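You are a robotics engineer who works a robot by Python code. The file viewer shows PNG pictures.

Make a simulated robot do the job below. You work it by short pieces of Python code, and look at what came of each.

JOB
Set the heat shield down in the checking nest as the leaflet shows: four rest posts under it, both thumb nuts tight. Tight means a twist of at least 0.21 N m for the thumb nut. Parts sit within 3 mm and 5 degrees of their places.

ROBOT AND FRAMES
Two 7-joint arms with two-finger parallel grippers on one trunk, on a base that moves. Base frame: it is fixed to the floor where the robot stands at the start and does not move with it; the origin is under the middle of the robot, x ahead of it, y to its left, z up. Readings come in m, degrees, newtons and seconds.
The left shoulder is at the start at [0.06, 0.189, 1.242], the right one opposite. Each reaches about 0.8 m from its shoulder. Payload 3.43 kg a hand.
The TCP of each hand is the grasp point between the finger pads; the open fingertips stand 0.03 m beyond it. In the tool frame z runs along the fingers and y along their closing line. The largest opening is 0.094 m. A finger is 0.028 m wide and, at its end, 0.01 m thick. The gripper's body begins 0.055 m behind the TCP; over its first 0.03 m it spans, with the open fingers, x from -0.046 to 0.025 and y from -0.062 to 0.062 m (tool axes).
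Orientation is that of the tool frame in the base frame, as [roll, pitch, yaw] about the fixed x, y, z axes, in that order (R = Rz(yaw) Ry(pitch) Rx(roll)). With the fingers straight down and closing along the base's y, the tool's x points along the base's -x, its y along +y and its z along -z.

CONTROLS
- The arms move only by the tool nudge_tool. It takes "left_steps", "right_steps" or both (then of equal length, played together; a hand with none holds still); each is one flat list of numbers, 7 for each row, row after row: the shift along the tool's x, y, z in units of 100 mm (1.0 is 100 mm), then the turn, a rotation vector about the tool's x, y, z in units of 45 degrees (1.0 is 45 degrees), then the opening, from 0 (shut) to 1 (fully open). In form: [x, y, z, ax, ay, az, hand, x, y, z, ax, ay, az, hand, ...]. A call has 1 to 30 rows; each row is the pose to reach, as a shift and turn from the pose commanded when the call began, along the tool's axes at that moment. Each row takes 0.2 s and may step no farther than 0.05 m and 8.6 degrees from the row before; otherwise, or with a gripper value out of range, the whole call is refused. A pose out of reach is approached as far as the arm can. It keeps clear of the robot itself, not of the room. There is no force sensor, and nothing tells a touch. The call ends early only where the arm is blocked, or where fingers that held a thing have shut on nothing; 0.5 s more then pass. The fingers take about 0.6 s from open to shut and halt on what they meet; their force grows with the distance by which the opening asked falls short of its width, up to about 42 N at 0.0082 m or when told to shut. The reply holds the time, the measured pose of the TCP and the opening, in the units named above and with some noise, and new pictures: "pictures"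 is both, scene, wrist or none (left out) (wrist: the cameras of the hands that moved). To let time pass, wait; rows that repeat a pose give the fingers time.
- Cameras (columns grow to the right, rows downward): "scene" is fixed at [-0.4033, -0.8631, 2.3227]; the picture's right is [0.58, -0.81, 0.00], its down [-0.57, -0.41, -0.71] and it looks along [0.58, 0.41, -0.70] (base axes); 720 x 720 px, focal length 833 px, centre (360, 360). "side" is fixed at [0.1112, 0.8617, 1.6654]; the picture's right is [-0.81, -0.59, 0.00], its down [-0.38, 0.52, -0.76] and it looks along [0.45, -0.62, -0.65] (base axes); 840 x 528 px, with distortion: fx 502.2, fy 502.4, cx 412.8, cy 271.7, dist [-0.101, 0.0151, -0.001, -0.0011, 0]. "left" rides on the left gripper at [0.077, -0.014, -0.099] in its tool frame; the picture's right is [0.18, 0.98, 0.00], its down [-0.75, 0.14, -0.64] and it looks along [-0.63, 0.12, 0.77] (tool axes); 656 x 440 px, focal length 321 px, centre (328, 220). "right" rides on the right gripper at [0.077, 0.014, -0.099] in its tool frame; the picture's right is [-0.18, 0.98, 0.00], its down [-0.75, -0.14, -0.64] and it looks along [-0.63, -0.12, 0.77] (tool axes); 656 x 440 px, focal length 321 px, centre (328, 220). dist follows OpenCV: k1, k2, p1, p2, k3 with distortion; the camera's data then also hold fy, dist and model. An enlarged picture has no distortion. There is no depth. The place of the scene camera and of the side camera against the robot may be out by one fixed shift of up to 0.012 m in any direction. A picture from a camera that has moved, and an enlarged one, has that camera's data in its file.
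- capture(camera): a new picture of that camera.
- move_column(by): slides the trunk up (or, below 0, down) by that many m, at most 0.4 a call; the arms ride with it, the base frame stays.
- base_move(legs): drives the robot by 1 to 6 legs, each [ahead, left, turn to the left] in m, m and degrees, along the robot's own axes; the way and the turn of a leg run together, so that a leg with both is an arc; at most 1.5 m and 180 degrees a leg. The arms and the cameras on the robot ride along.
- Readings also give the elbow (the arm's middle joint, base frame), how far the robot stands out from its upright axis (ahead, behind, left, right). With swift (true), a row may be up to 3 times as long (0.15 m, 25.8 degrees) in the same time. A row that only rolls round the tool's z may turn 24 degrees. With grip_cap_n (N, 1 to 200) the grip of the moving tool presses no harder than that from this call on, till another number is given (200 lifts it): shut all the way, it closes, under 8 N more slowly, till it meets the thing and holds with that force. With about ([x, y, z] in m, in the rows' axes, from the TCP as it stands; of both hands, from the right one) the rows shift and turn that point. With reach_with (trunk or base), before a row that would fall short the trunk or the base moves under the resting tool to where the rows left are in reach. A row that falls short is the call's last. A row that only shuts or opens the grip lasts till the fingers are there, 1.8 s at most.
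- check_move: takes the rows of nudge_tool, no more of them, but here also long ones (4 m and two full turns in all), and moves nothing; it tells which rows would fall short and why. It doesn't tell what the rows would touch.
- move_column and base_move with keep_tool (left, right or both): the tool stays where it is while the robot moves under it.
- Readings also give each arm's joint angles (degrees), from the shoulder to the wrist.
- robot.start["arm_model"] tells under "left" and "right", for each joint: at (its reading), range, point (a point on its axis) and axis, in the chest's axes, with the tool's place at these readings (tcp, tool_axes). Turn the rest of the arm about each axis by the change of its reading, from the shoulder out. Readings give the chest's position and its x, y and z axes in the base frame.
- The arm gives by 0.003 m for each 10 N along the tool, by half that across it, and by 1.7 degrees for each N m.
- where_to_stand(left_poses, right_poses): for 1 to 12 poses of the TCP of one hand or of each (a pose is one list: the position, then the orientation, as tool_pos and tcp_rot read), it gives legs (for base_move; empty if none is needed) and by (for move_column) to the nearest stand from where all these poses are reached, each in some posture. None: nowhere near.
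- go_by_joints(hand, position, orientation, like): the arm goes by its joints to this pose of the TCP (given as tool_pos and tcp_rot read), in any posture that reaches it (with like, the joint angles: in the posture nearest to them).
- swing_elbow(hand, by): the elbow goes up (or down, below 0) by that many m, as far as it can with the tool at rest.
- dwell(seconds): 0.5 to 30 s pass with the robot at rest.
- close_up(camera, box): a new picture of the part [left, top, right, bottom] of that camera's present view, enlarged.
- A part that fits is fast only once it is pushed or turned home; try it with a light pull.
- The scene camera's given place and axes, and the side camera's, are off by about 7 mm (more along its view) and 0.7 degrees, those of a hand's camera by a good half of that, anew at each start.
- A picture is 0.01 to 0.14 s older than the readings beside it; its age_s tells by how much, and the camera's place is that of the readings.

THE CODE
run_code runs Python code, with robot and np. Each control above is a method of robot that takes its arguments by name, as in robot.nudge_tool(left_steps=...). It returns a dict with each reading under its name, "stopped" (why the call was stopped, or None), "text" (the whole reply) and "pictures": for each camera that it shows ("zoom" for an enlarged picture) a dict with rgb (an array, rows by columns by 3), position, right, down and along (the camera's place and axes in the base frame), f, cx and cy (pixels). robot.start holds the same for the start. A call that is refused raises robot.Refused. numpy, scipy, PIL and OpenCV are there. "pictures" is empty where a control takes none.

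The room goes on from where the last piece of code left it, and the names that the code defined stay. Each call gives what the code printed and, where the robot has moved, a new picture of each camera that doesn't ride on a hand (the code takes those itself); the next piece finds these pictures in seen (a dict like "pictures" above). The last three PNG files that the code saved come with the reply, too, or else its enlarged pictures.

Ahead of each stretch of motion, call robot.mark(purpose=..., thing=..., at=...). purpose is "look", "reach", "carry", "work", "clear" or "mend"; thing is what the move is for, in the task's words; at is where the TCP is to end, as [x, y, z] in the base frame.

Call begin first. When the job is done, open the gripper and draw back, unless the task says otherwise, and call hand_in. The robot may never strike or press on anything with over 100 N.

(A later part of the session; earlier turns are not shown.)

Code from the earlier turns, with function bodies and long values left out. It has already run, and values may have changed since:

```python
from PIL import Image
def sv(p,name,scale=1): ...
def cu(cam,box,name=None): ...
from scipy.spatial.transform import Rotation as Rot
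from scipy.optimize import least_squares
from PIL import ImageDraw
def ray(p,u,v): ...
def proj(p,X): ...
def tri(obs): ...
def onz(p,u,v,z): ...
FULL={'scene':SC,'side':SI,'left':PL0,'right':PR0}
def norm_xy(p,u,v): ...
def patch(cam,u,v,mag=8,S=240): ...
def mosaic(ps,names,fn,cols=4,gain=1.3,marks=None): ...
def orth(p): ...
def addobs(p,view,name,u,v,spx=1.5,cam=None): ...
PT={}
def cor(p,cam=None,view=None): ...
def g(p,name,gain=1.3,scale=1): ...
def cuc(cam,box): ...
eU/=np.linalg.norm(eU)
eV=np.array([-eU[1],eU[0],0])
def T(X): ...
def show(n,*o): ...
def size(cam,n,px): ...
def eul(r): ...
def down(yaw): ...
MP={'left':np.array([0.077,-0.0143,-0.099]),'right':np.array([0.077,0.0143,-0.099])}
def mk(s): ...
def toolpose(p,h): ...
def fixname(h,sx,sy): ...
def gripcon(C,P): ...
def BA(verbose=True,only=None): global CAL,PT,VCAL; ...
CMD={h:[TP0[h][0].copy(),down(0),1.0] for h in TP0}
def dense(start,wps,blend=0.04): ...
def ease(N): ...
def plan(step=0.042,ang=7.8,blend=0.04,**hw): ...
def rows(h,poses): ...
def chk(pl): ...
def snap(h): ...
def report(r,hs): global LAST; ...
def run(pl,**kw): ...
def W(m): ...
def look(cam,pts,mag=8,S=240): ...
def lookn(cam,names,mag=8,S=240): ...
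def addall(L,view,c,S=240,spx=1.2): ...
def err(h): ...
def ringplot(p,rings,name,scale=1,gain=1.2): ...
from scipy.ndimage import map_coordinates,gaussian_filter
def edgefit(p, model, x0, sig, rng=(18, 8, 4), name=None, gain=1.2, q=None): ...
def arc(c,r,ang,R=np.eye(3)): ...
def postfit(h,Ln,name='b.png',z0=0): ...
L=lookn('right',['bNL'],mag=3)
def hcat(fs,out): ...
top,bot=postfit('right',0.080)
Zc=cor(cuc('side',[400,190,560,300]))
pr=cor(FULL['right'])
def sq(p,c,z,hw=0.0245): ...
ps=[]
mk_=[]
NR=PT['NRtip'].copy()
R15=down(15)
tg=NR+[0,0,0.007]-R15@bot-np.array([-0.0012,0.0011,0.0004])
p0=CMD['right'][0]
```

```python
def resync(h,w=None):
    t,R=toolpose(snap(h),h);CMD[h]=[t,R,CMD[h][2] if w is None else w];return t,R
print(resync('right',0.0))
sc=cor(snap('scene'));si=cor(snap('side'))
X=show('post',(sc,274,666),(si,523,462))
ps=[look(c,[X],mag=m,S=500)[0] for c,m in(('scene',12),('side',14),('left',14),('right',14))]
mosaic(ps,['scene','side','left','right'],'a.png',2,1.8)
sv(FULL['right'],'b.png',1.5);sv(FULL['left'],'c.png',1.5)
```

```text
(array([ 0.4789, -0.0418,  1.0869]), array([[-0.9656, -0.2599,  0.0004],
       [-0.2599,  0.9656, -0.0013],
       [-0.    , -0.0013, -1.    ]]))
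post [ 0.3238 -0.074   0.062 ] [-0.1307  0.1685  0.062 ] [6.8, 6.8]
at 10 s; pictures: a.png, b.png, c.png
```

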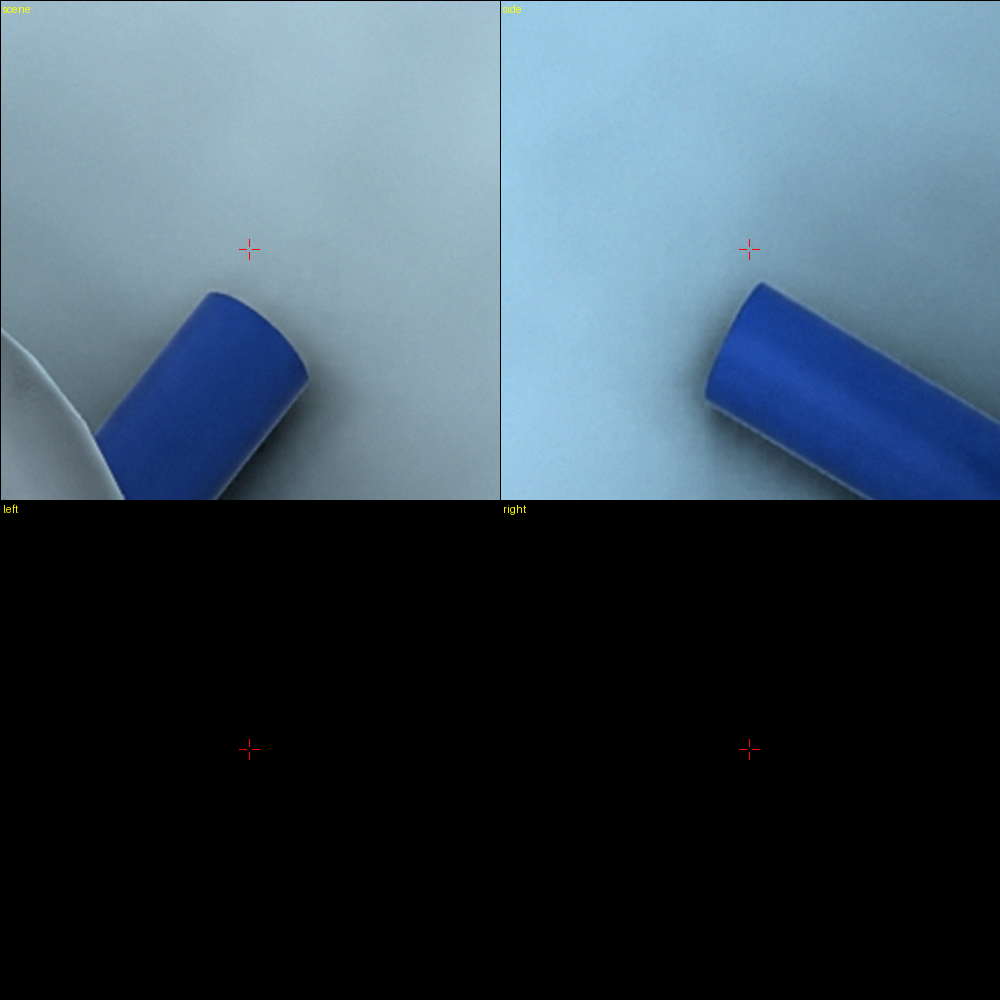

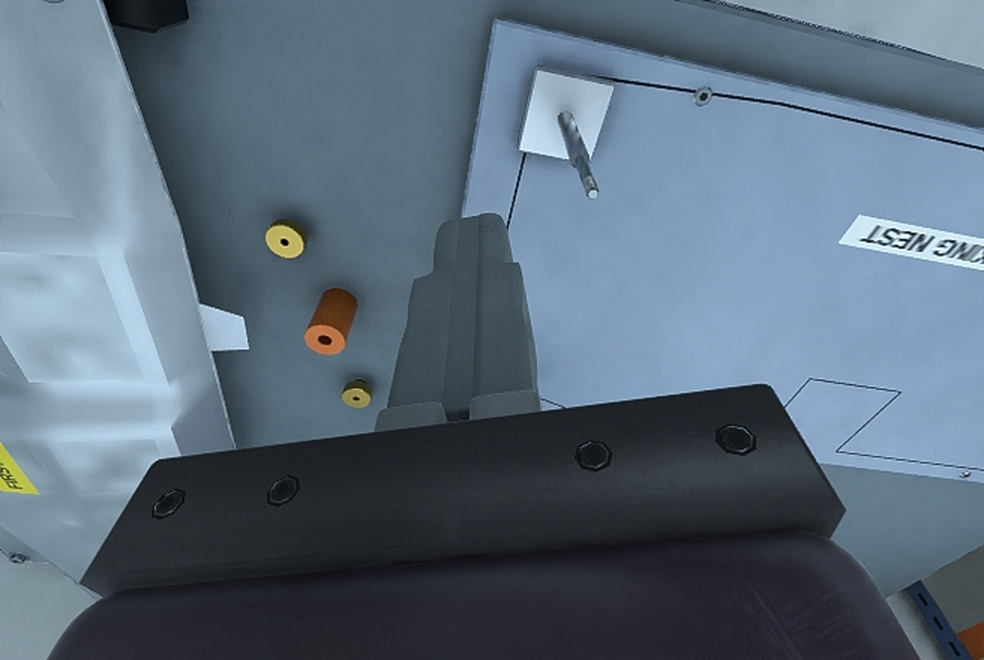

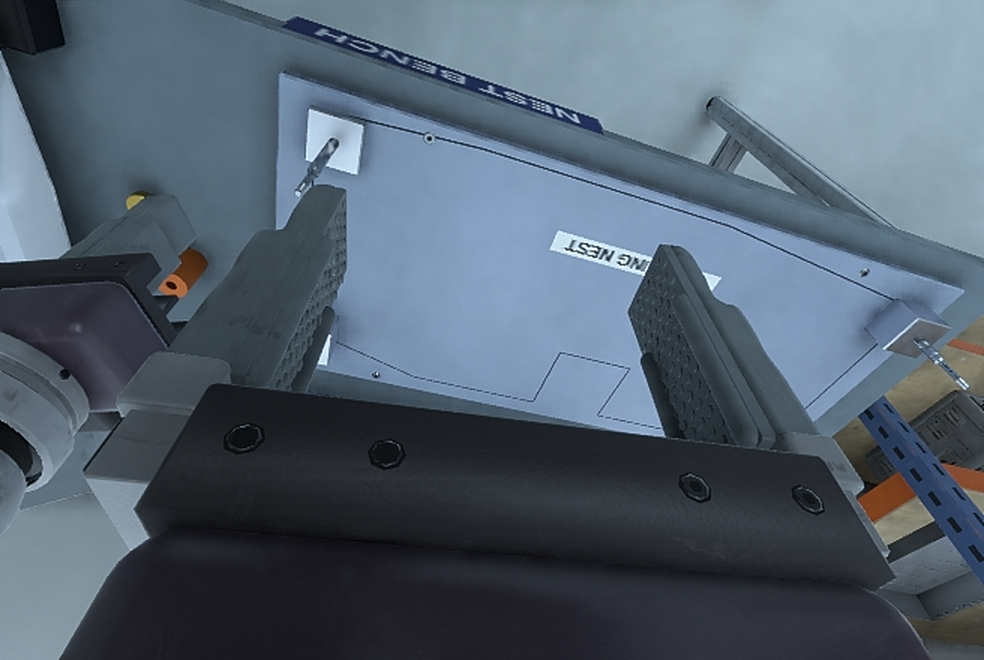

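```python
import time
def bluepost(cam,box=None):
    p=snap(cam);im=p['rgb'].astype(int);m=(im[...,2]>1.7*im[...,1])&(im[...,2]>50)
    if box: mm=np.zeros_like(m);mm[box[1]:box[3],box[0]:box[2]]=1;m&=mm
    v,u=np.nonzero(m);return u.mean()+.5,v.mean()+.5,len(u)
for i in range(3):
    u,v,n=bluepost('side',[400,400,700,528]);print(u,v,n,onz(cor(FULL['side']),u,v,0.016));time.sleep(0.7)
X=onz(cor(FULL['side']),u,v,0.016)
ps=[look(c,[X],mag=m,S=500)[0] for c,m in(('scene',5),('side',5))]
mosaic(ps,['scene','side'],'a.png',2,1.8);sv(FULL['side'],'b.png')
```

```text
533.1648351648352 475.43956043956047 182 [ 0.2833 -0.0769  0.016 ]
533.1574585635359 475.46132596685084 181 [ 0.2833 -0.0768  0.016 ]
533.1813186813187 475.45054945054943 182 [ 0.2833 -0.0769  0.016 ]
at 10 s; pictures: a.png, b.png
```

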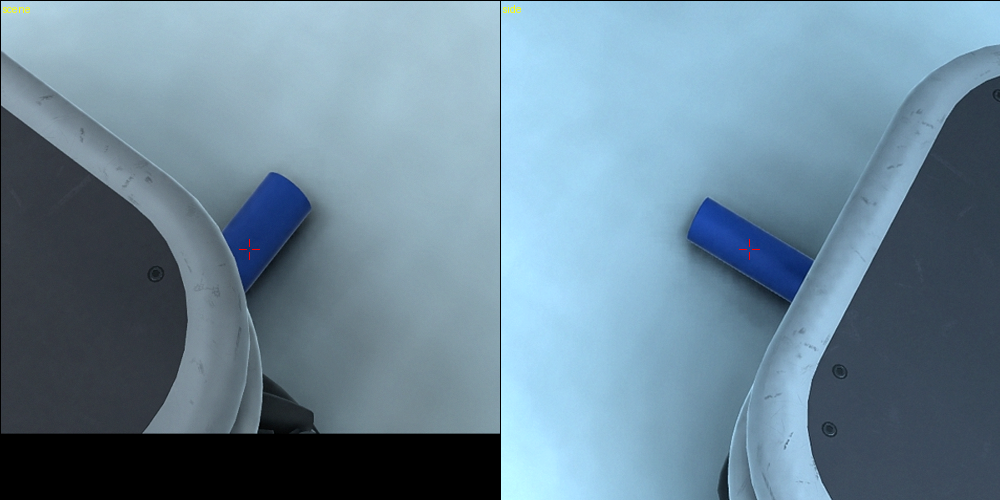

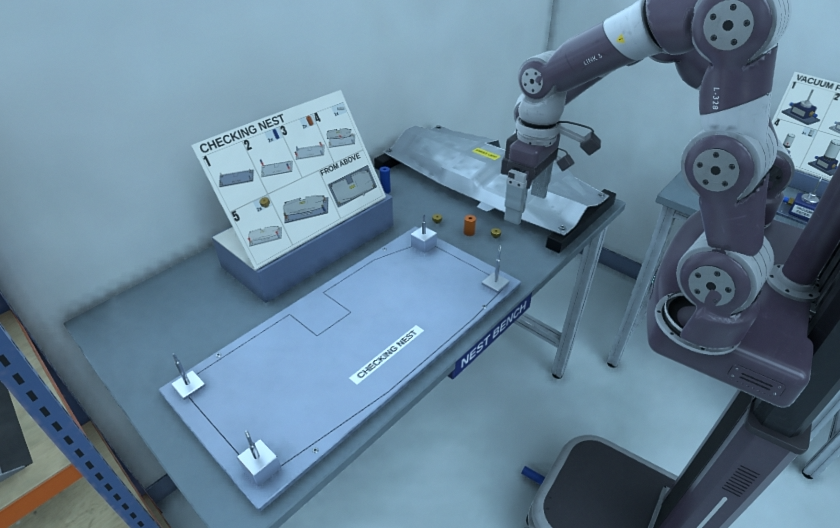

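```python
a,b=cor(ps[0]),cor(ps[1])
E=show('far end',(a,291.5,189),(b,198,218));print(onz(a,291.5,189,.016),onz(b,198,218,.016),onz(a,234.5,262.5,.016),onz(b,301.5,279.5,.016))
AM=robot.start['arm_model']
def FK(h,q,allj=False):
    m=AM[h];R=np.eye(3);t=np.zeros(3);J=[]
    for p,ax,q0,qi in zip(m['point'],m['axis'],m['at'],q):
        p=np.array(p);ax=np.array(ax)/np.linalg.norm(ax);Rj=Rot.from_rotvec(ax*np.radians(qi-q0)).as_matrix()
        J.append(R@p+t);t=t+R@(p-Rj@p);R=R@Rj
    Rt=R@np.array(m['tool_axes']).T
    return (R@np.array(m['tcp'])+t,Rt,J) if allj else (R@np.array(m['tcp'])+t,Rt)
def Rz(a): return Rot.from_euler('z',a,degrees=True).as_matrix()
def Ry(a): return Rot.from_euler('y',a,degrees=True).as_matrix()
def Rx(a): return Rot.from_euler('x',a,degrees=True).as_matrix()
def IK(h,p,R,base,q0=None):
    # base=(x,y,heading,chest z)
    Rb=Rz(base[2]);pc=Rb.T@(np.array(p)-[base[0],base[1],base[3]])-[0.0015,0,0];Rc=Rb.T@R
    lo,hi=np.array(AM[h]['range']).T;q0=np.clip(AM[h]['at'] if q0 is None else q0,lo+.5,hi-.5)
    def f(q):
        t,Rt=FK(h,q);return np.r_[(t-pc)*1000,np.degrees(Rot.from_matrix(Rt@Rc.T).as_rotvec())*3,(q-q0)*0.003]
    s=least_squares(f,q0,bounds=(lo,hi));return s.x,float(np.linalg.norm(s.fun[:6]))
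print(FK('right',LAST['right_joint angles'])[0]+LAST['chest position'])
d1=onz(a,291.5,189,.016)-onz(a,234.5,262.5,.016);d2=onz(b,198,218,.016)-onz(b,301.5,279.5,.016)
az=np.mean([np.degrees(np.arctan2(d[1],d[0])) for d in(d1,d2)]);print('az',[np.degrees(np.arctan2(d[1],d[0])) for d in(d1,d2)])
ax=Rz(az)[:,0];PC=(onz(a,291.5,189,.016)+onz(b,198,218,.016))/2-0.04*ax;print(PC)
for th in(30,40,50):
  for roll in(0,180):
    Rg=Rz(az)@Ry(-th)@down(roll)
    for s in((1,-1) if roll else (0,)):
        print(th,roll,*IK('right',PC+[0,0,.02]-0.02*ax,Rg,(-.25,0,0,.52),[-10,60,15,80,0,-20,s*160]))
```

```text
far end [ 0.3224 -0.0746  0.0206] [-0.132   0.1677  0.0206] [0.6, 0.6]
[ 0.3244 -0.0731  0.016 ] [ 0.3224 -0.077   0.016 ] [ 0.2726 -0.0745  0.016 ] [ 0.2459 -0.0783  0.016 ]
[ 0.4784 -0.0418  1.0865]
az [np.float64(1.5700584356553495), np.float64(0.9607878140270537)]
[ 0.2835 -0.0759  0.016 ]
30 0 [-17.3293  81.9859  18.6565  73.9069  19.1576 -24.7509  -3.4787] 0.0002410346904875464
30 180 [-17.3426  73.0963  39.6642  57.0163  23.351  -20.3004 172.    ] 0.0012338195942531473
30 180 [ -15.2635   96.8205  -12.3179   93.4542    6.8611  -27.9723 -172.    ] 12.616471125610204
40 0 [-18.7025  83.0985  22.7713  73.3884  17.6463 -39.2423  -0.2737] 0.00018192233140411392
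40 180 [-18.7168  68.4913  62.1984  36.5618  24.1293 -28.0022 172.    ] 0.0018849264234424153
40 180 [ -16.896    99.989   -12.3269   95.8787    9.8319  -43.584  -172.    ] 13.60280588535586
50 0 [-20.0853  86.4201  25.3341  70.9374  18.094  -52.5033   1.1542] 0.0002214098991443327
50 180 [-20.1005  71.6458  73.8455  19.6416  24.7357 -36.1133 172.    ] 0.0021350380652453223
50 180 [ -18.8724  104.4723  -12.3218   95.322    13.2772  -57.3848 -172.    ] 13.4868444057735
at 10 s; pictures: none, as the robot has not moved
```

```python
th=40;Rg=Rz(az)@Ry(-th)@down(0)
# TCP relative to post centre: lowest finger corner 3 mm over the floor
zT=0.003+0.03*np.cos(np.radians(th))+0.014*np.sin(np.radians(th))
TG=PC-0.022*ax;TG[2]=zT;cin=Rg.T@(PC-TG);ain=Rg.T@ax;print(TG,cin,ain)
lo,hi=np.array(AM['right']['range']).T
for phi in(-100,-80,-60,-45,-30,-15,60,75,90,110,130):
    Rp=Rz(phi+180)@Ry(90)@Ry(-th)@down(0)
    for zc in(1.05,0.913):
        p=np.r_[NR[:2],zc]-Rp@cin;out=[]
        for q5 in(-110,-60,60,110):
            for q6 in(-50,40):
                for q7 in(-120,0,120):
                    q,e=IK('right',p,Rp,(0,0,0,1.242),[-20,40,10,90,q5,q6,q7])
                    if e<.1 and not any(np.abs(q-o).max()<35 for o in out): out.append(q)
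        print(phi,zc,[list(map(int,o)) for o in out])
print(Rp@ain)
```

```text
[ 0.2615 -0.0764  0.035 ] [-0.0047 -0.      0.0287] [-0.766   0.      0.6428]
-100 1.05 [[-38, 86, -9, 30, 147, -110, 138]]
-100 0.913 []
-80 1.05 [[-42, 64, 4, 56, 139, -87, 137]]
-80 0.913 [[-42, 86, 2, 43, 139, -83, 140]]
-60 1.05 [[-45, 54, 5, 79, 128, -69, 137]]
-60 0.913 [[-45, 74, 5, 68, 124, -63, 145]]
-45 1.05 [[-46, 47, 7, 92, 115, -57, 140]]
-45 0.913 [[-46, 63, 17, 75, -70, 54, -28], [-46, 67, 8, 81, 108, -53, 152]]
-30 1.05 [[-45, 34, 23, 95, -80, 48, -35], [-45, 41, 8, 104, 97, -48, 147], [-45, 23, 44, 79, 103, -49, 137]]
-30 0.913 [[-45, 52, 33, 78, -89, 47, -21], [-45, 62, 12, 92, 86, -48, 163], [-45, 42, 55, 59, 95, -48, 150]]
-15 1.05 [[-43, 21, 39, 95, -99, 41, -31], [-43, 36, 11, 113, 74, -42, 157], [-43, 13, 52, 85, 84, -40, 143], [-43, 0, 79, 63, -83, 40, -51]]
-15 0.913 [[-43, 52, 27, 93, -116, 46, -7], [-43, 51, 29, 91, 63, -46, 171], [-43, 32, 68, 60, 74, -42, 156]]
60 1.05 [[-7, 24, 31, 103, -70, -40, -155], [-7, 1, 73, 72, -86, -37, -134], [-7, -6, 88, 58, 84, 37, 56], [-7, 28, 25, 107, 110, 40, 23]]
60 0.913 [[-7, 45, 40, 87, -58, -45, -171], [-7, 25, 81, 51, -72, -39, -152], [-7, 47, 36, 89, 122, 46, 7]]
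75 1.05 [[-3, 33, 22, 99, -93, -46, -147], [-3, 15, 57, 73, 78, 47, 45], [-3, 37, 14, 104, 87, 46, 31]]
75 0.913 [[-3, 53, 29, 83, -82, -47, -163], [-3, 56, 22, 88, 98, 47, 15]]
90 1.05 [[-2, 42, 15, 91, -111, -55, -141], [-2, 46, 5, 97, 69, 54, 37]]
90 0.913 [[-2, 61, 19, 78, -103, -52, -153], [-2, 60, 21, 76, 75, 52, 26]]
110 1.05 [[-3, 53, 7, 77, -128, -70, -137]]
110 0.913 [[-3, 73, 8, 65, -125, -64, -145]]
130 1.05 [[-6, 66, 0, 58, -140, -87, -137]]
130 0.913 [[-6, 88, -1, 44, -139, -83, -141]]
[ 0. -0. -1.]
at 10 s; pictures: none, as the robot has not moved
```

```python
robot.mark(purpose='mend',thing='blue rest post',at=[float(x) for x in TG])
r=robot.base_move(legs=[[-0.25,0,0]]);print(r['text']);print({k_:v for k_,v in r['pictures']['scene'].items() if k_!='rgb'})
for h in('left','right'): print(resync(h))
print({k_:v for k_,v in snap('side').items() if k_!='rgb'})
```

```text
clock: 12.3
left_tool_pos: [0.1415, 0.1379, 1.2174]
left_tcp_rot: [-180.0, -0.1, -179.9]
left_width: 0.0941
left_joint angles: [-8.9, 18.6, -16.5, 122.8, -0.1, 55.1, 9.0]
left_elbow: [-0.1027, 0.1758, 1.5502]
right_tool_pos: [0.2316, -0.0419, 1.0843]
right_tcp_rot: [-179.9, -0.1, -164.9]
right_width: 0.0
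right_joint angles: [-19.3, 36.5, 7.2, 91.9, -0.2, 44.4, 4.4]
right_elbow: [0.0269, -0.1143, 1.4596]
trunk travel left (down, up): [-0.814, 0.176]
robot x, y, heading: [-0.2482, 0.0002, 0.1]
stands out: [0.532, 0.246, 0.264, 0.272]
chest position: [-0.2472, -0.0001, 1.2416]
chest axes: [[1.0, 0.0, -0.0016], [0.0, 1.0, -0.0003], [0.0016, 0.0003, 1.0]]
{'position': array([-0.4033, -0.8631,  2.3227]), 'right': array([ 0.5833, -0.8123,  0.    ]), 'down': array([-0.5712, -0.4102, -0.711 ]), 'along': array([ 0.5775,  0.4147, -0.7032]), 'f': 833.2, 'cx': 360.0, 'cy': 360.0, 'age_s': 0.115}
(array([0.1416, 0.1383, 1.2178]), array([[-1.    , -0.001 , -0.    ],
       [-0.001 ,  1.    , -0.0005],
       [ 0.    , -0.0005, -1.    ]]))
(array([ 0.2309, -0.0419,  1.0866]), array([[-0.9655, -0.2603, -0.0004],
       [-0.2603,  0.9655, -0.004 ],
       [ 0.0014, -0.0037, -1.    ]]))
{'position': array([0.1112, 0.8617, 1.6654]), 'right': array([-0.8089, -0.588 ,  0.    ]), 'down': array([-0.3795,  0.5222, -0.7637]), 'along': array([ 0.4491, -0.6178, -0.6455]), 'f': 502.2, 'cx': 412.8, 'cy': 271.7, 'fy': 502.4, 'dist': array([-0.101 ,  0.0151, -0.001 , -0.0011,  0.    ]), 'model': 'radial', 'age_s': 0.092, 'cam': 'side'}
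at 12 s; pictures: scene, side
```

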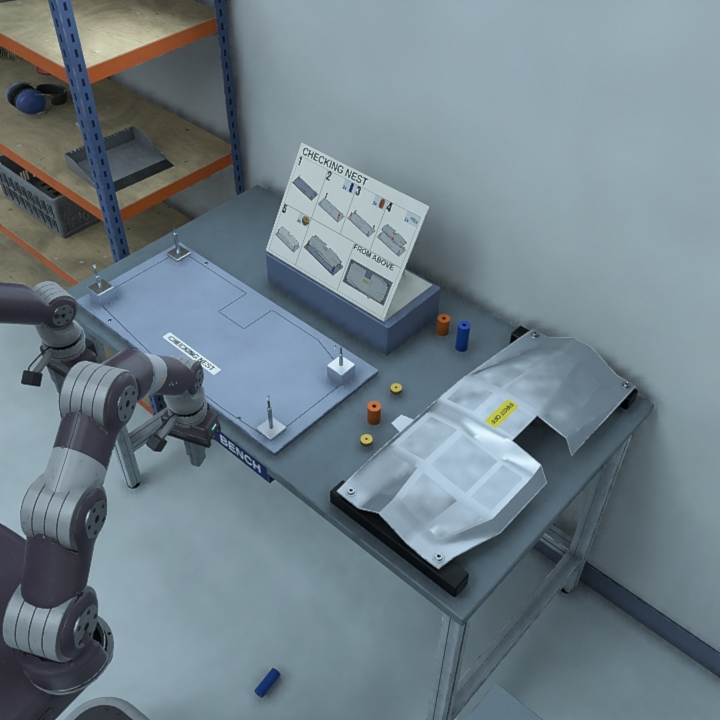

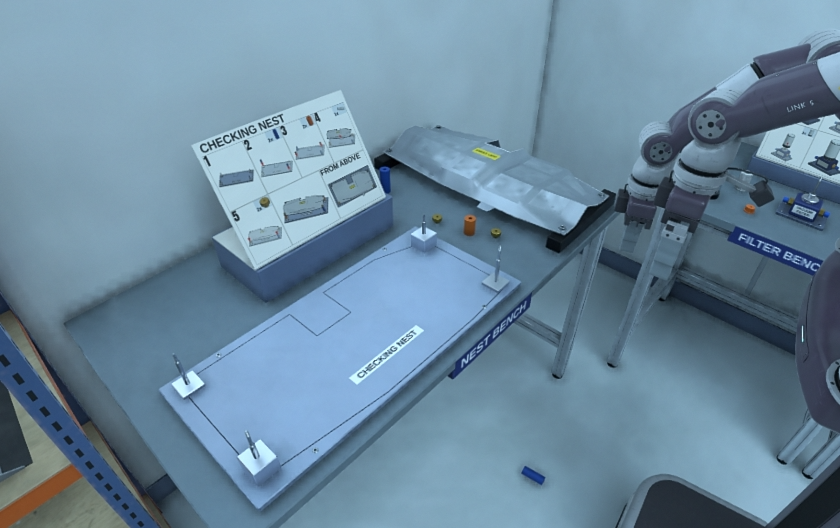

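```python
LS=lookn('scene',['FLtip','sFL','sNR','nt3','nt4','NLtip'],mag=12)
mosaic(list(LS.values()),list(LS),'b.png',3)
ZS1=cuc('scene',[325,420,485,580]);ZS2=cuc('side',[460,140,630,247]);g(ZS1,'a.png',1.1,1.5);g(ZS2,'c.png',1.2,1.5)
r=robot.move_column(by=-0.4);print(r['stopped'],r['right_tool_pos'])
if not r['stopped']:
    r=robot.move_column(by=-0.33);print(r['text'])
```

```text
None [0.2309, -0.0421, 0.6854]
clock: 22.3
left_tool_pos: [0.1418, 0.1372, 0.4886]
left_tcp_rot: [-180.0, -0.1, -179.9]
left_width: 0.0941
left_joint angles: [-8.9, 18.6, -16.4, 122.7, -0.1, 55.1, 9.0]
left_elbow: [-0.0975, 0.1719, 0.817]
right_tool_pos: [0.2303, -0.0431, 0.3554]
right_tcp_rot: [-179.9, -0.1, -164.9]
right_width: 0.0
right_joint angles: [-19.3, 36.9, 6.8, 92.0, -0.2, 44.4, 4.4]
right_elbow: [0.0241, -0.1141, 0.7307]
trunk travel left (down, up): [-0.084, 0.906]
robot x, y, heading: [-0.2481, 0.0002, 0.1]
stands out: [0.531, 0.246, 0.264, 0.272]
chest position: [-0.2482, 0.0006, 0.5122]
chest axes: [[1.0, 0.0, -0.0016], [0.0, 1.0, -0.0003], [0.0016, 0.0003, 1.0]]
at 22 s; pictures: scene, side, b.png, a.png, c.png
```

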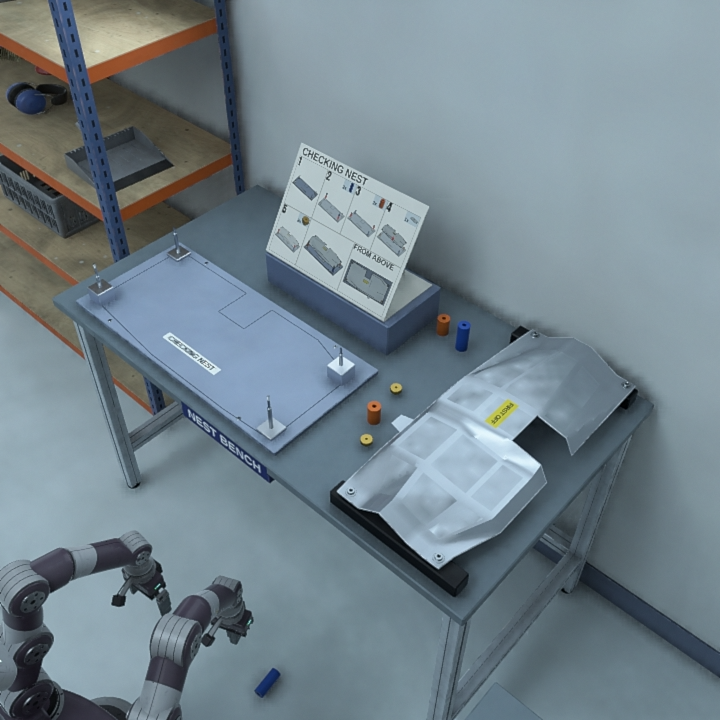

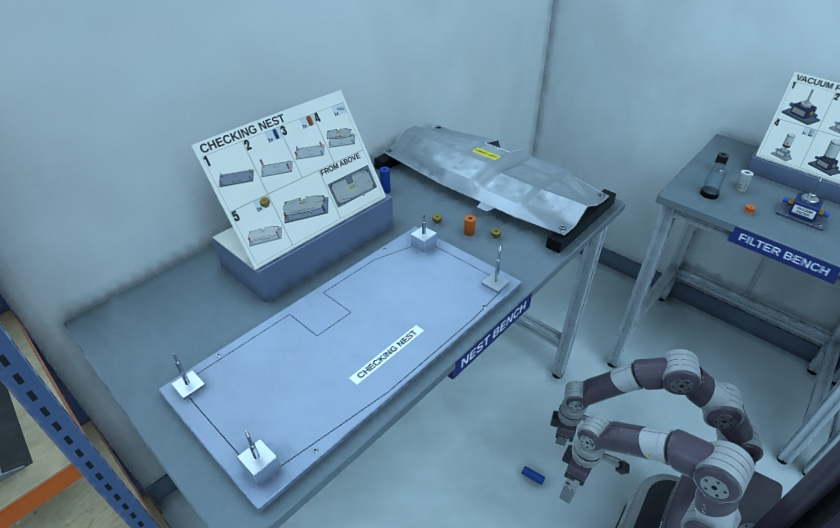

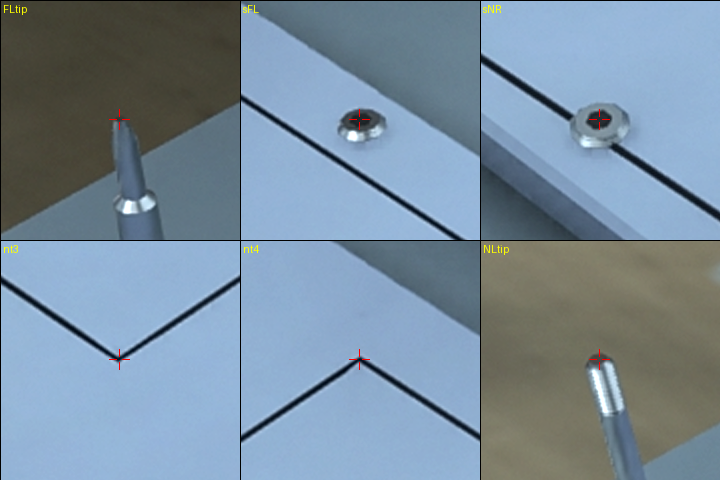

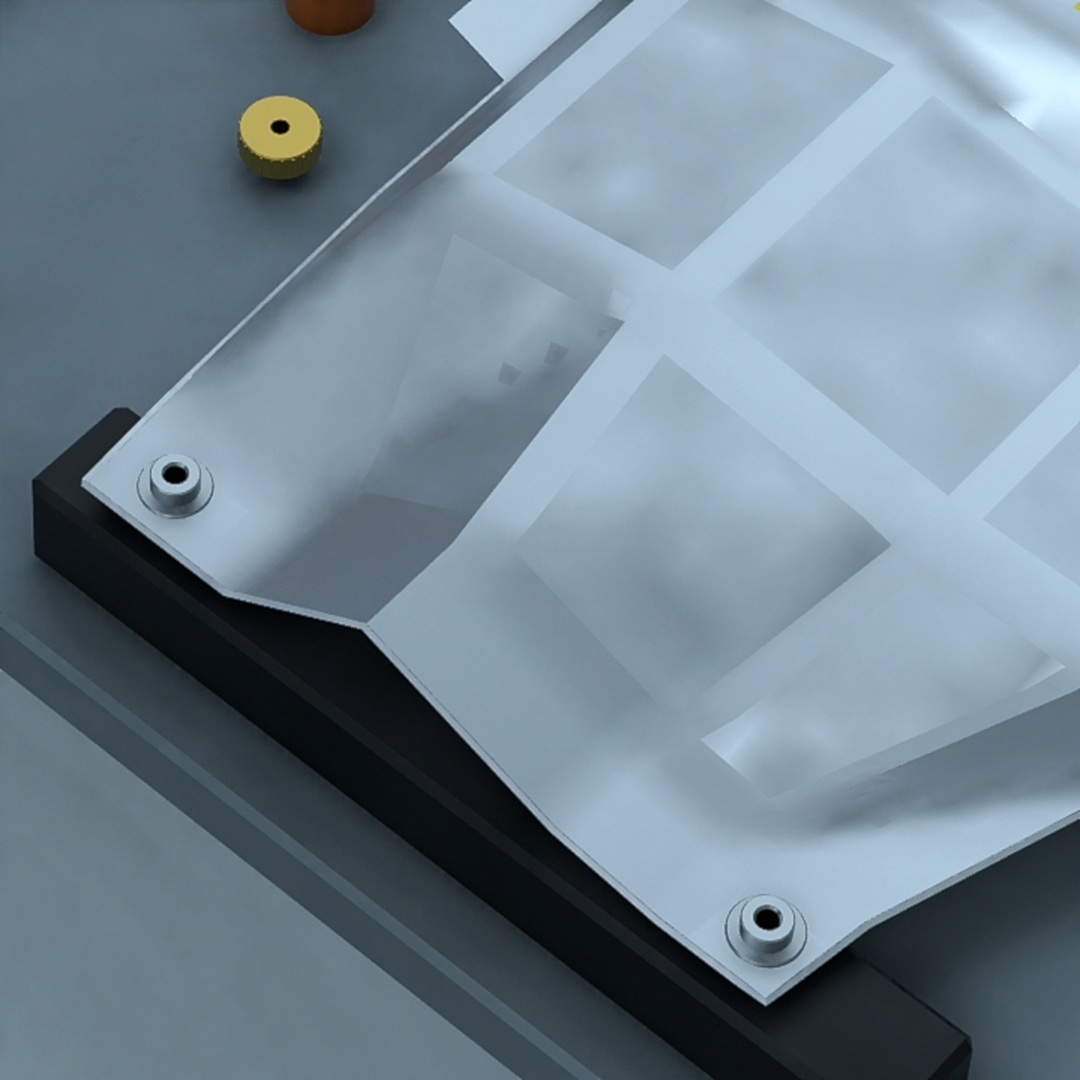

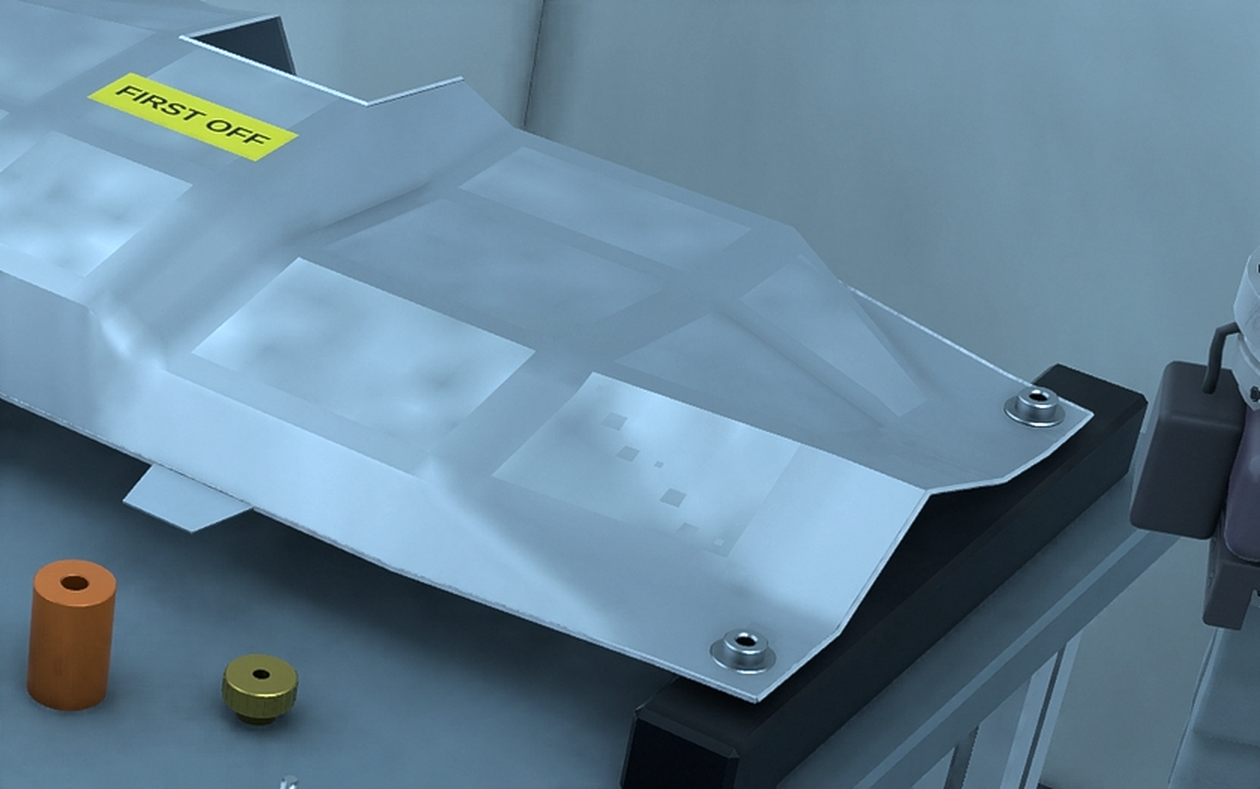

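```python
addall(LS,'scene0',{'FLtip':(119.5,118.5),'sFL':(361,120.5),'sNR':(599.5,120.5),'nt3':(119.5,360),'nt4':(360,359)},spx=2)
def basepose(r): 
    x,y,hd=r['robot x, y, heading'];return (x,y,hd,r['chest position'][2])
def goj(h,p,R,like):
    r=robot.go_by_joints(hand=h,position=[float(x) for x in p],orientation=[float(x) for x in Rot.from_matrix(R).as_euler('xyz',degrees=True)],like=[float(x) for x in like])
    CMD[h]=[np.array(p,float),R,CMD[h][2]];report(r,[h]);return r
pre=TG+[-0.015,0,0.065]
q,e=IK('right',pre,Rg,basepose(r),[-18,72,20,85,18,-35,0]);print(q,e)
r=goj('right',pre,Rg,q)
sv(FULL['right'],'a.png',1.5)
Rpost=Rz(az)@Ry(90);fs=[]
for c,m in(('scene',10),('side',12),('right',2.5)):
    p=look(c,[PC],mag=m,S=440)[0];ringplot(p,[(PC+.04*ax,.016,Rpost),(PC-.04*ax,.016,Rpost)],c+'_.png',gain=1.6);fs.append(c+'_.png')
hcat(fs,'b.png')
```

```text
[-19.6294  68.4597  24.1925  91.2613  17.0701 -43.6775   1.8641] 5.749045050666194e-05
right cmd [ 0.2465 -0.0764  0.1   ] cam-cmd [-2.   0.1  2.3] read-cmd [-1.2 -0.1  1.1] drot [-0.03  0.06 -0.08] w 0.0 q [-19.9, 67.6, 24.8, 91.1, 17.5, -43.3, 1.6]
t 24.3 base [-0.2481, 0.0002, 0.1] chest [-0.2482, 0.0006, 0.5117] stopped None
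at 24 s; pictures: scene, side, a.png, b.png
```

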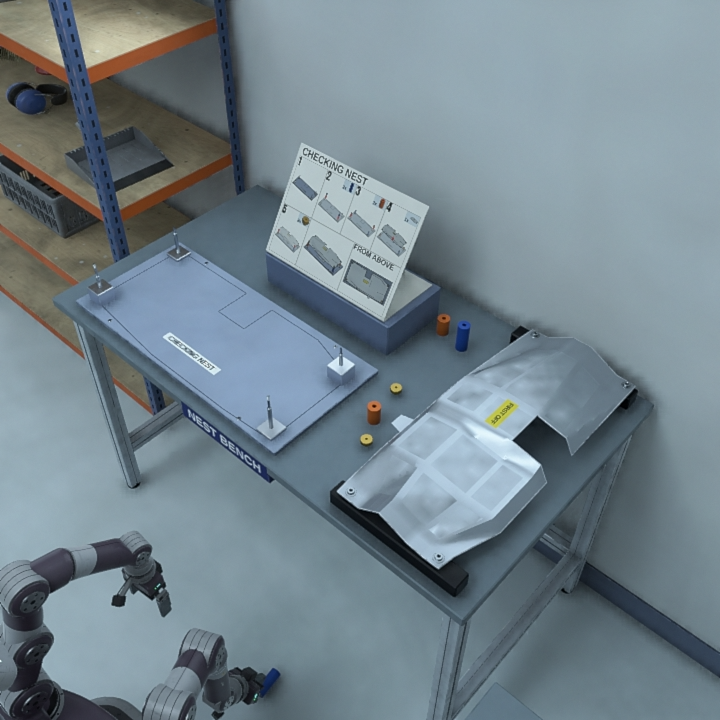

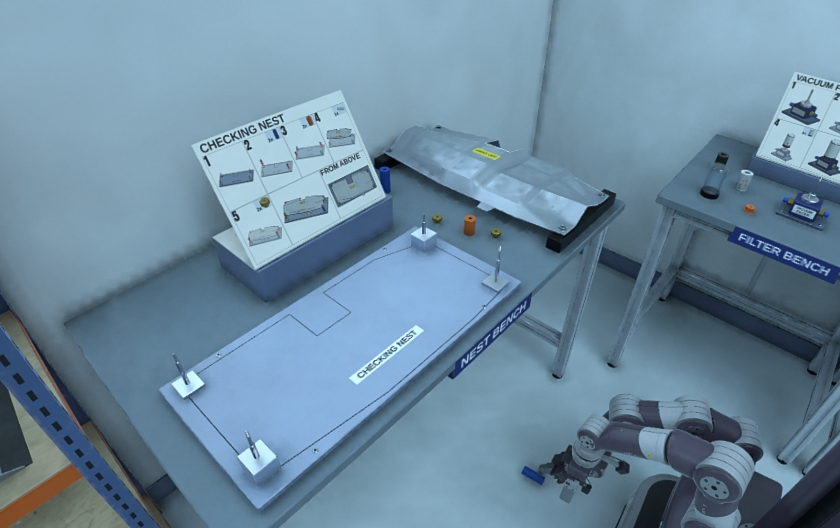

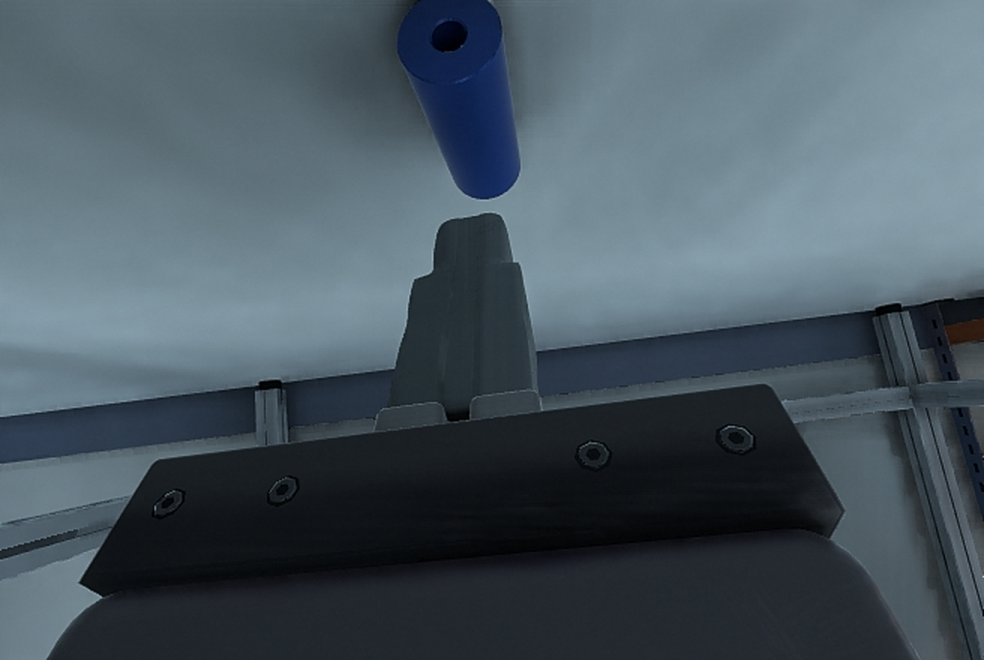

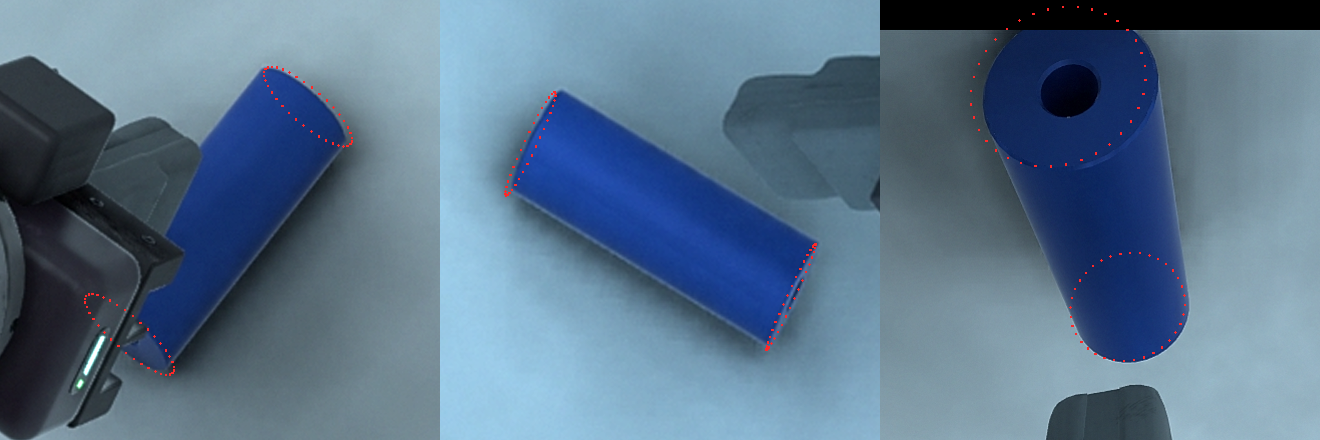

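```python
def occl(h,pts,w,cam,t,R,mg=0.0012):
    o=R.T@(cam-t);D=(pts-t)@R-o;out=np.zeros(len(pts),bool);boxes=[((-.046,-.045,-.09),(.025,.045,-.055))]
    for s in(1,-1):
        for ys,xs,zs in(((w/2+.0003,w/2+.011),(-.014,.014),(-.06,.0302)),((w/2+.0003,w/2+.016),(-.014,.014),(-.06,.008)),((w/2-.002,w/2+.002),(.010,.014),(-.06,.007))):
            y=sorted([s*ys[0],s*ys[1]]);boxes.append(((xs[0],y[0],zs[0]),(xs[1],y[1],zs[1])))
    for a,b in boxes:
        t1=(np.array(a)-mg-o)/D;t2=(np.array(b)+mg-o)/D;tn=np.minimum(t1,t2).max(1);tf=np.maximum(t1,t2).min(1);out|=(tn<tf)&(tn<1)
    return out
def frame(a):
    x=np.cross([0,1,0] if abs(a[1])<.9 else [1,0,0],a);x/=np.linalg.norm(x);return np.array([x,np.cross(a,x),a]).T
def cylfit(h,c0,a0,Ln,w,name='b.png',mag=4,r=0.016,rh=0.0052,rng=(25,10,4),sig=(.003,.003,.003,.03,.03)):
    snap(h);t,R=toolpose(FULL[h],h);qf=cor(FULL[h]);cam=qf['position']
    ph=patch(h,*(proj(qf,c0)*.6+.4*proj(qf,c0+a0*Ln)),mag=mag,S=720);F0=frame(a0);cl=F0.T@(cam-c0)
    b0=np.degrees(np.arctan2(cl[1],cl[0]));ph_=np.degrees(np.arccos(r/np.hypot(*cl[:2])))
    def full(x):
        F=F0@Rot.from_rotvec([x[3],x[4],0]).as_matrix();c=c0+x[:3];ax=F[:,2]
        parts=[arc(c+ax*0.0003,r-.0003,b0+np.arange(ph_+8,360-ph_-8,6),F),arc(c+ax*(Ln-0.0006),r,b0+np.arange(-ph_+4,ph_-3,5),F),arc(c+ax*0.0005,rh,np.arange(0,360,20),F)]
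        for s in(1,-1):
            b=arc(c,r,np.array([b0+s*ph_]),F)[0][0];zz=np.linspace(0.003,Ln-0.003,14);parts.append((b+zz[:,None]*ax,np.tile(ax,(14,1))))
        return np.vstack([a for a,b in parts]),np.vstack([b for a,b in parts])
    A=full(np.zeros(5))[0];uv=proj(qf,A);ok=~occl(h,A,w,cam,t,R)&(uv[:,1]>4)&(uv[:,0]>4)&(uv[:,0]<652)
    def model(x): A,B=full(x);return A[ok],B[ok]
    x,res=edgefit(ph,model,np.zeros(5),np.array(sig),rng=rng,name=name,gain=1.6)
    c=c0+x[:3];a=(F0@Rot.from_rotvec([x[3],x[4],0]).as_matrix())[:,2]
    print('top',c,'axis',a,'in tool top',np.round(R.T@(c-t)*1000,2),'bot',np.round(R.T@(c+a*Ln-t)*1000,2),'axis',R.T@a,'res',round(res,2))
    return c,a,R.T@(c-t),R.T@a
c,a,_,_=cylfit('right',PC-0.04*ax+[0.001,0.002,0.001],ax,0.08,0.0)
```

```text
top [ 0.2425 -0.0746  0.0179] axis [ 0.9999  0.0088 -0.0099] in tool top [55.7   1.7  63.51] bot [ -5.12   0.75 115.47] axis [-0.7603 -0.0119  0.6495] res 0.24
at 24 s; pictures: b.png
```

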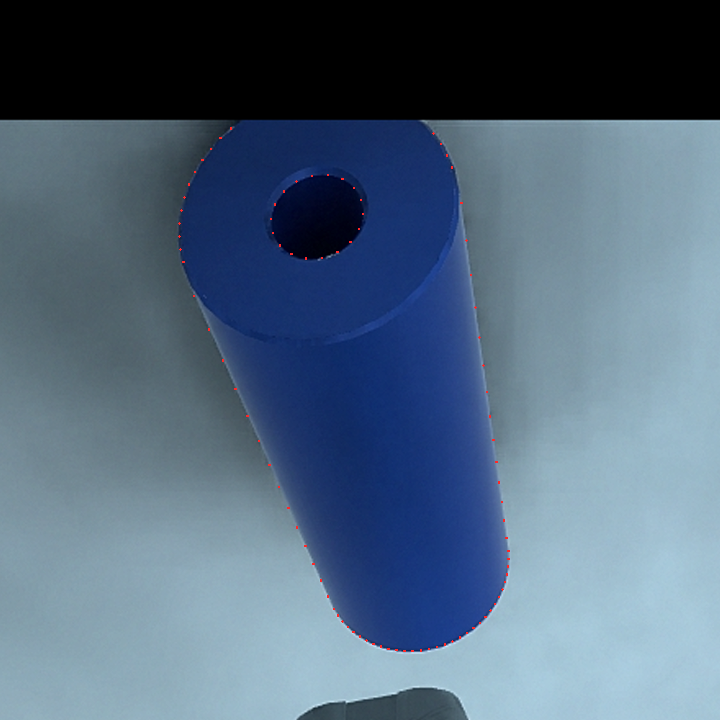

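```python
PC=c+0.04*a;Rg=Rz(0.6)@Ry(-th)@down(0)
TG=np.array([PC[0]-0.022,PC[1]-0.0003,0.035]);p0=CMD['right'][0]
fr=[.04,.10,.18,.28,.42,.60,.78,.92,1.0]
pl={'right':[[p0+(TG-p0)*f,Rg,W(.065)] for f in fr]+[[TG,Rg,0.0]]}
r=run(pl,grip_cap_n=200)
c,a,tin,ain=cylfit('right',PC-0.04*a,a,0.08,r['right_width'],mag=4)
sv(FULL['right'],'a.png',1.5)
```

```text
right cmd [ 0.2605 -0.0746  0.035 ] cam-cmd [-0.9  1.2  1.4] read-cmd [ 0.  -0.4 -0.6] drot [ 0.22 -0.14  0.15] w 0.0308 q [-19.5, 81.7, 21.9, 76.8, 18.5, -40.6, 0.3]
t 27.8 base [-0.2481, 0.0002, 0.1] chest [-0.2482, 0.0007, 0.5117] stopped None
top [ 0.2426 -0.0732  0.0178] axis [ 0.9999  0.0091 -0.0131] in tool top [24.95  0.38  3.33] bot [-35.53   0.07  55.69] axis [-0.756  -0.004   0.6546] res 0.5
at 28 s; pictures: scene, side, b.png, a.png
```

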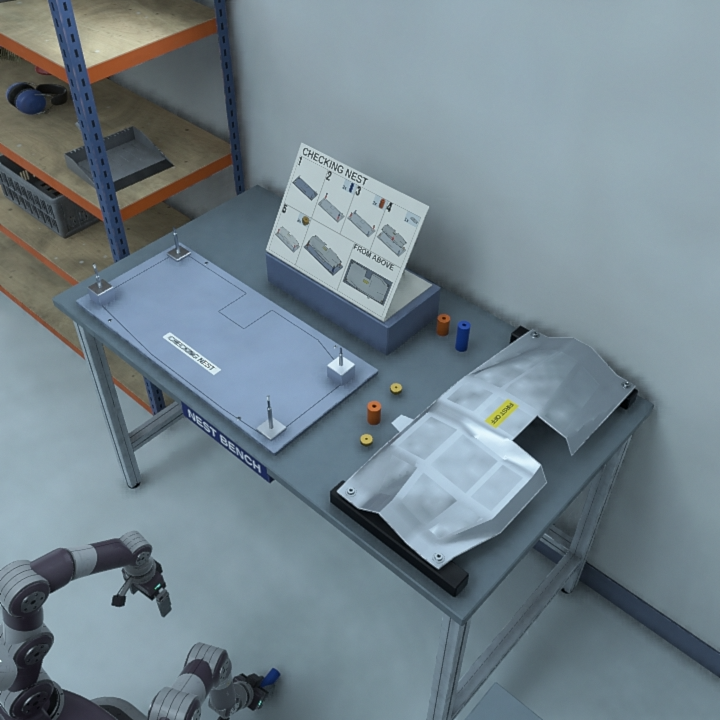

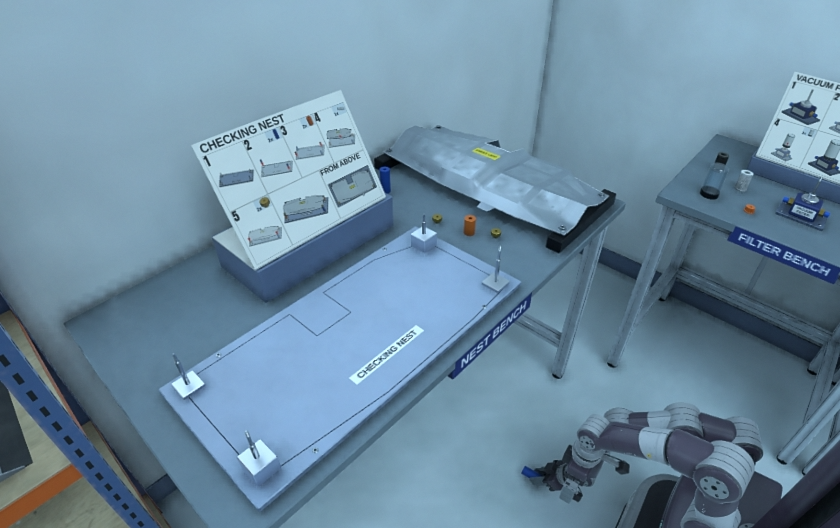

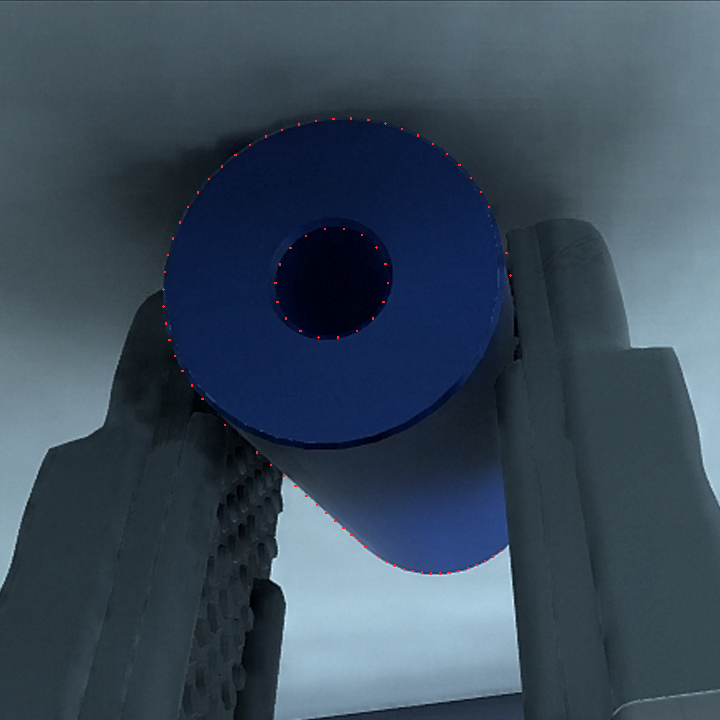

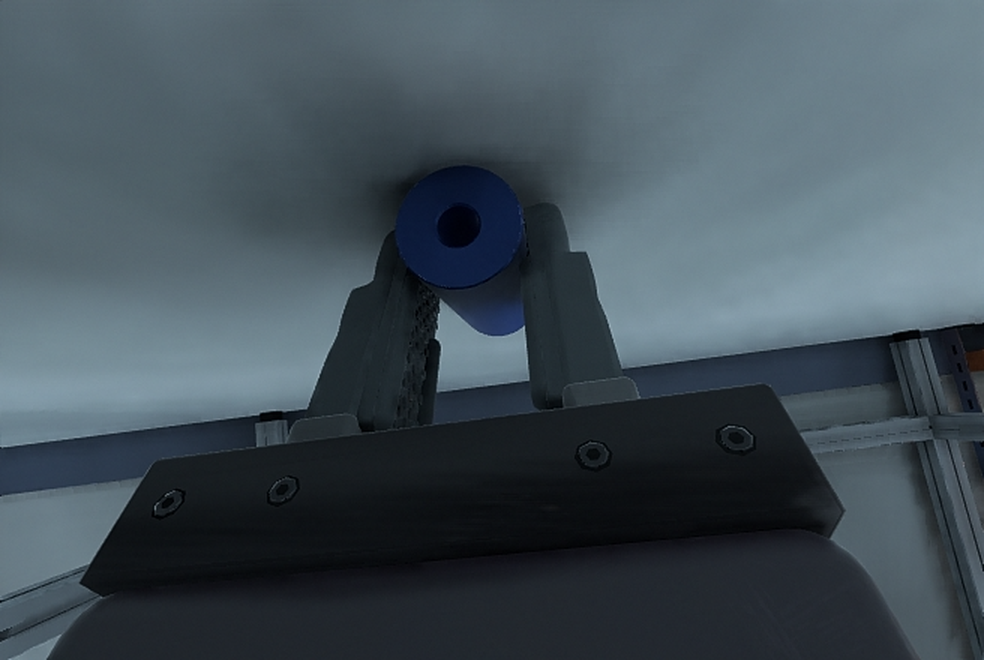

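```python
def inhand(h,tin,ain,Ln,name='b.png',**kw):
    t,R=toolpose(snap(h),h);return cylfit(h,t+R@tin,R@ain,Ln,LAST[h+'_width'],name,**kw)
r=run(plan(step=0.012,right=[(TG+[0,0,0.06],Rg,0)]))
c,a,tin2,ain2=inhand('right',tin,ain,0.08)
```

```text
right cmd [ 0.2605 -0.0746  0.095 ] cam-cmd [-0.1  1.5  0.6] read-cmd [-0.5  0.7  0.8] drot [0.11 0.04 0.1 ] w 0.0308 q [-19.5, 69.2, 24.1, 87.3, 18.5, -40.6, 0.4]
t 29.8 base [-0.2481, 0.0002, 0.1] chest [-0.2481, 0.0006, 0.5117] stopped None
top [ 0.244  -0.073   0.0765] axis [ 0.9999  0.0092 -0.0098] in tool top [24.84  0.25  4.14] bot [-35.98   0.01  56.12] axis [-0.7602 -0.003   0.6497] res 0.24
at 30 s; pictures: scene, side, b.png
```

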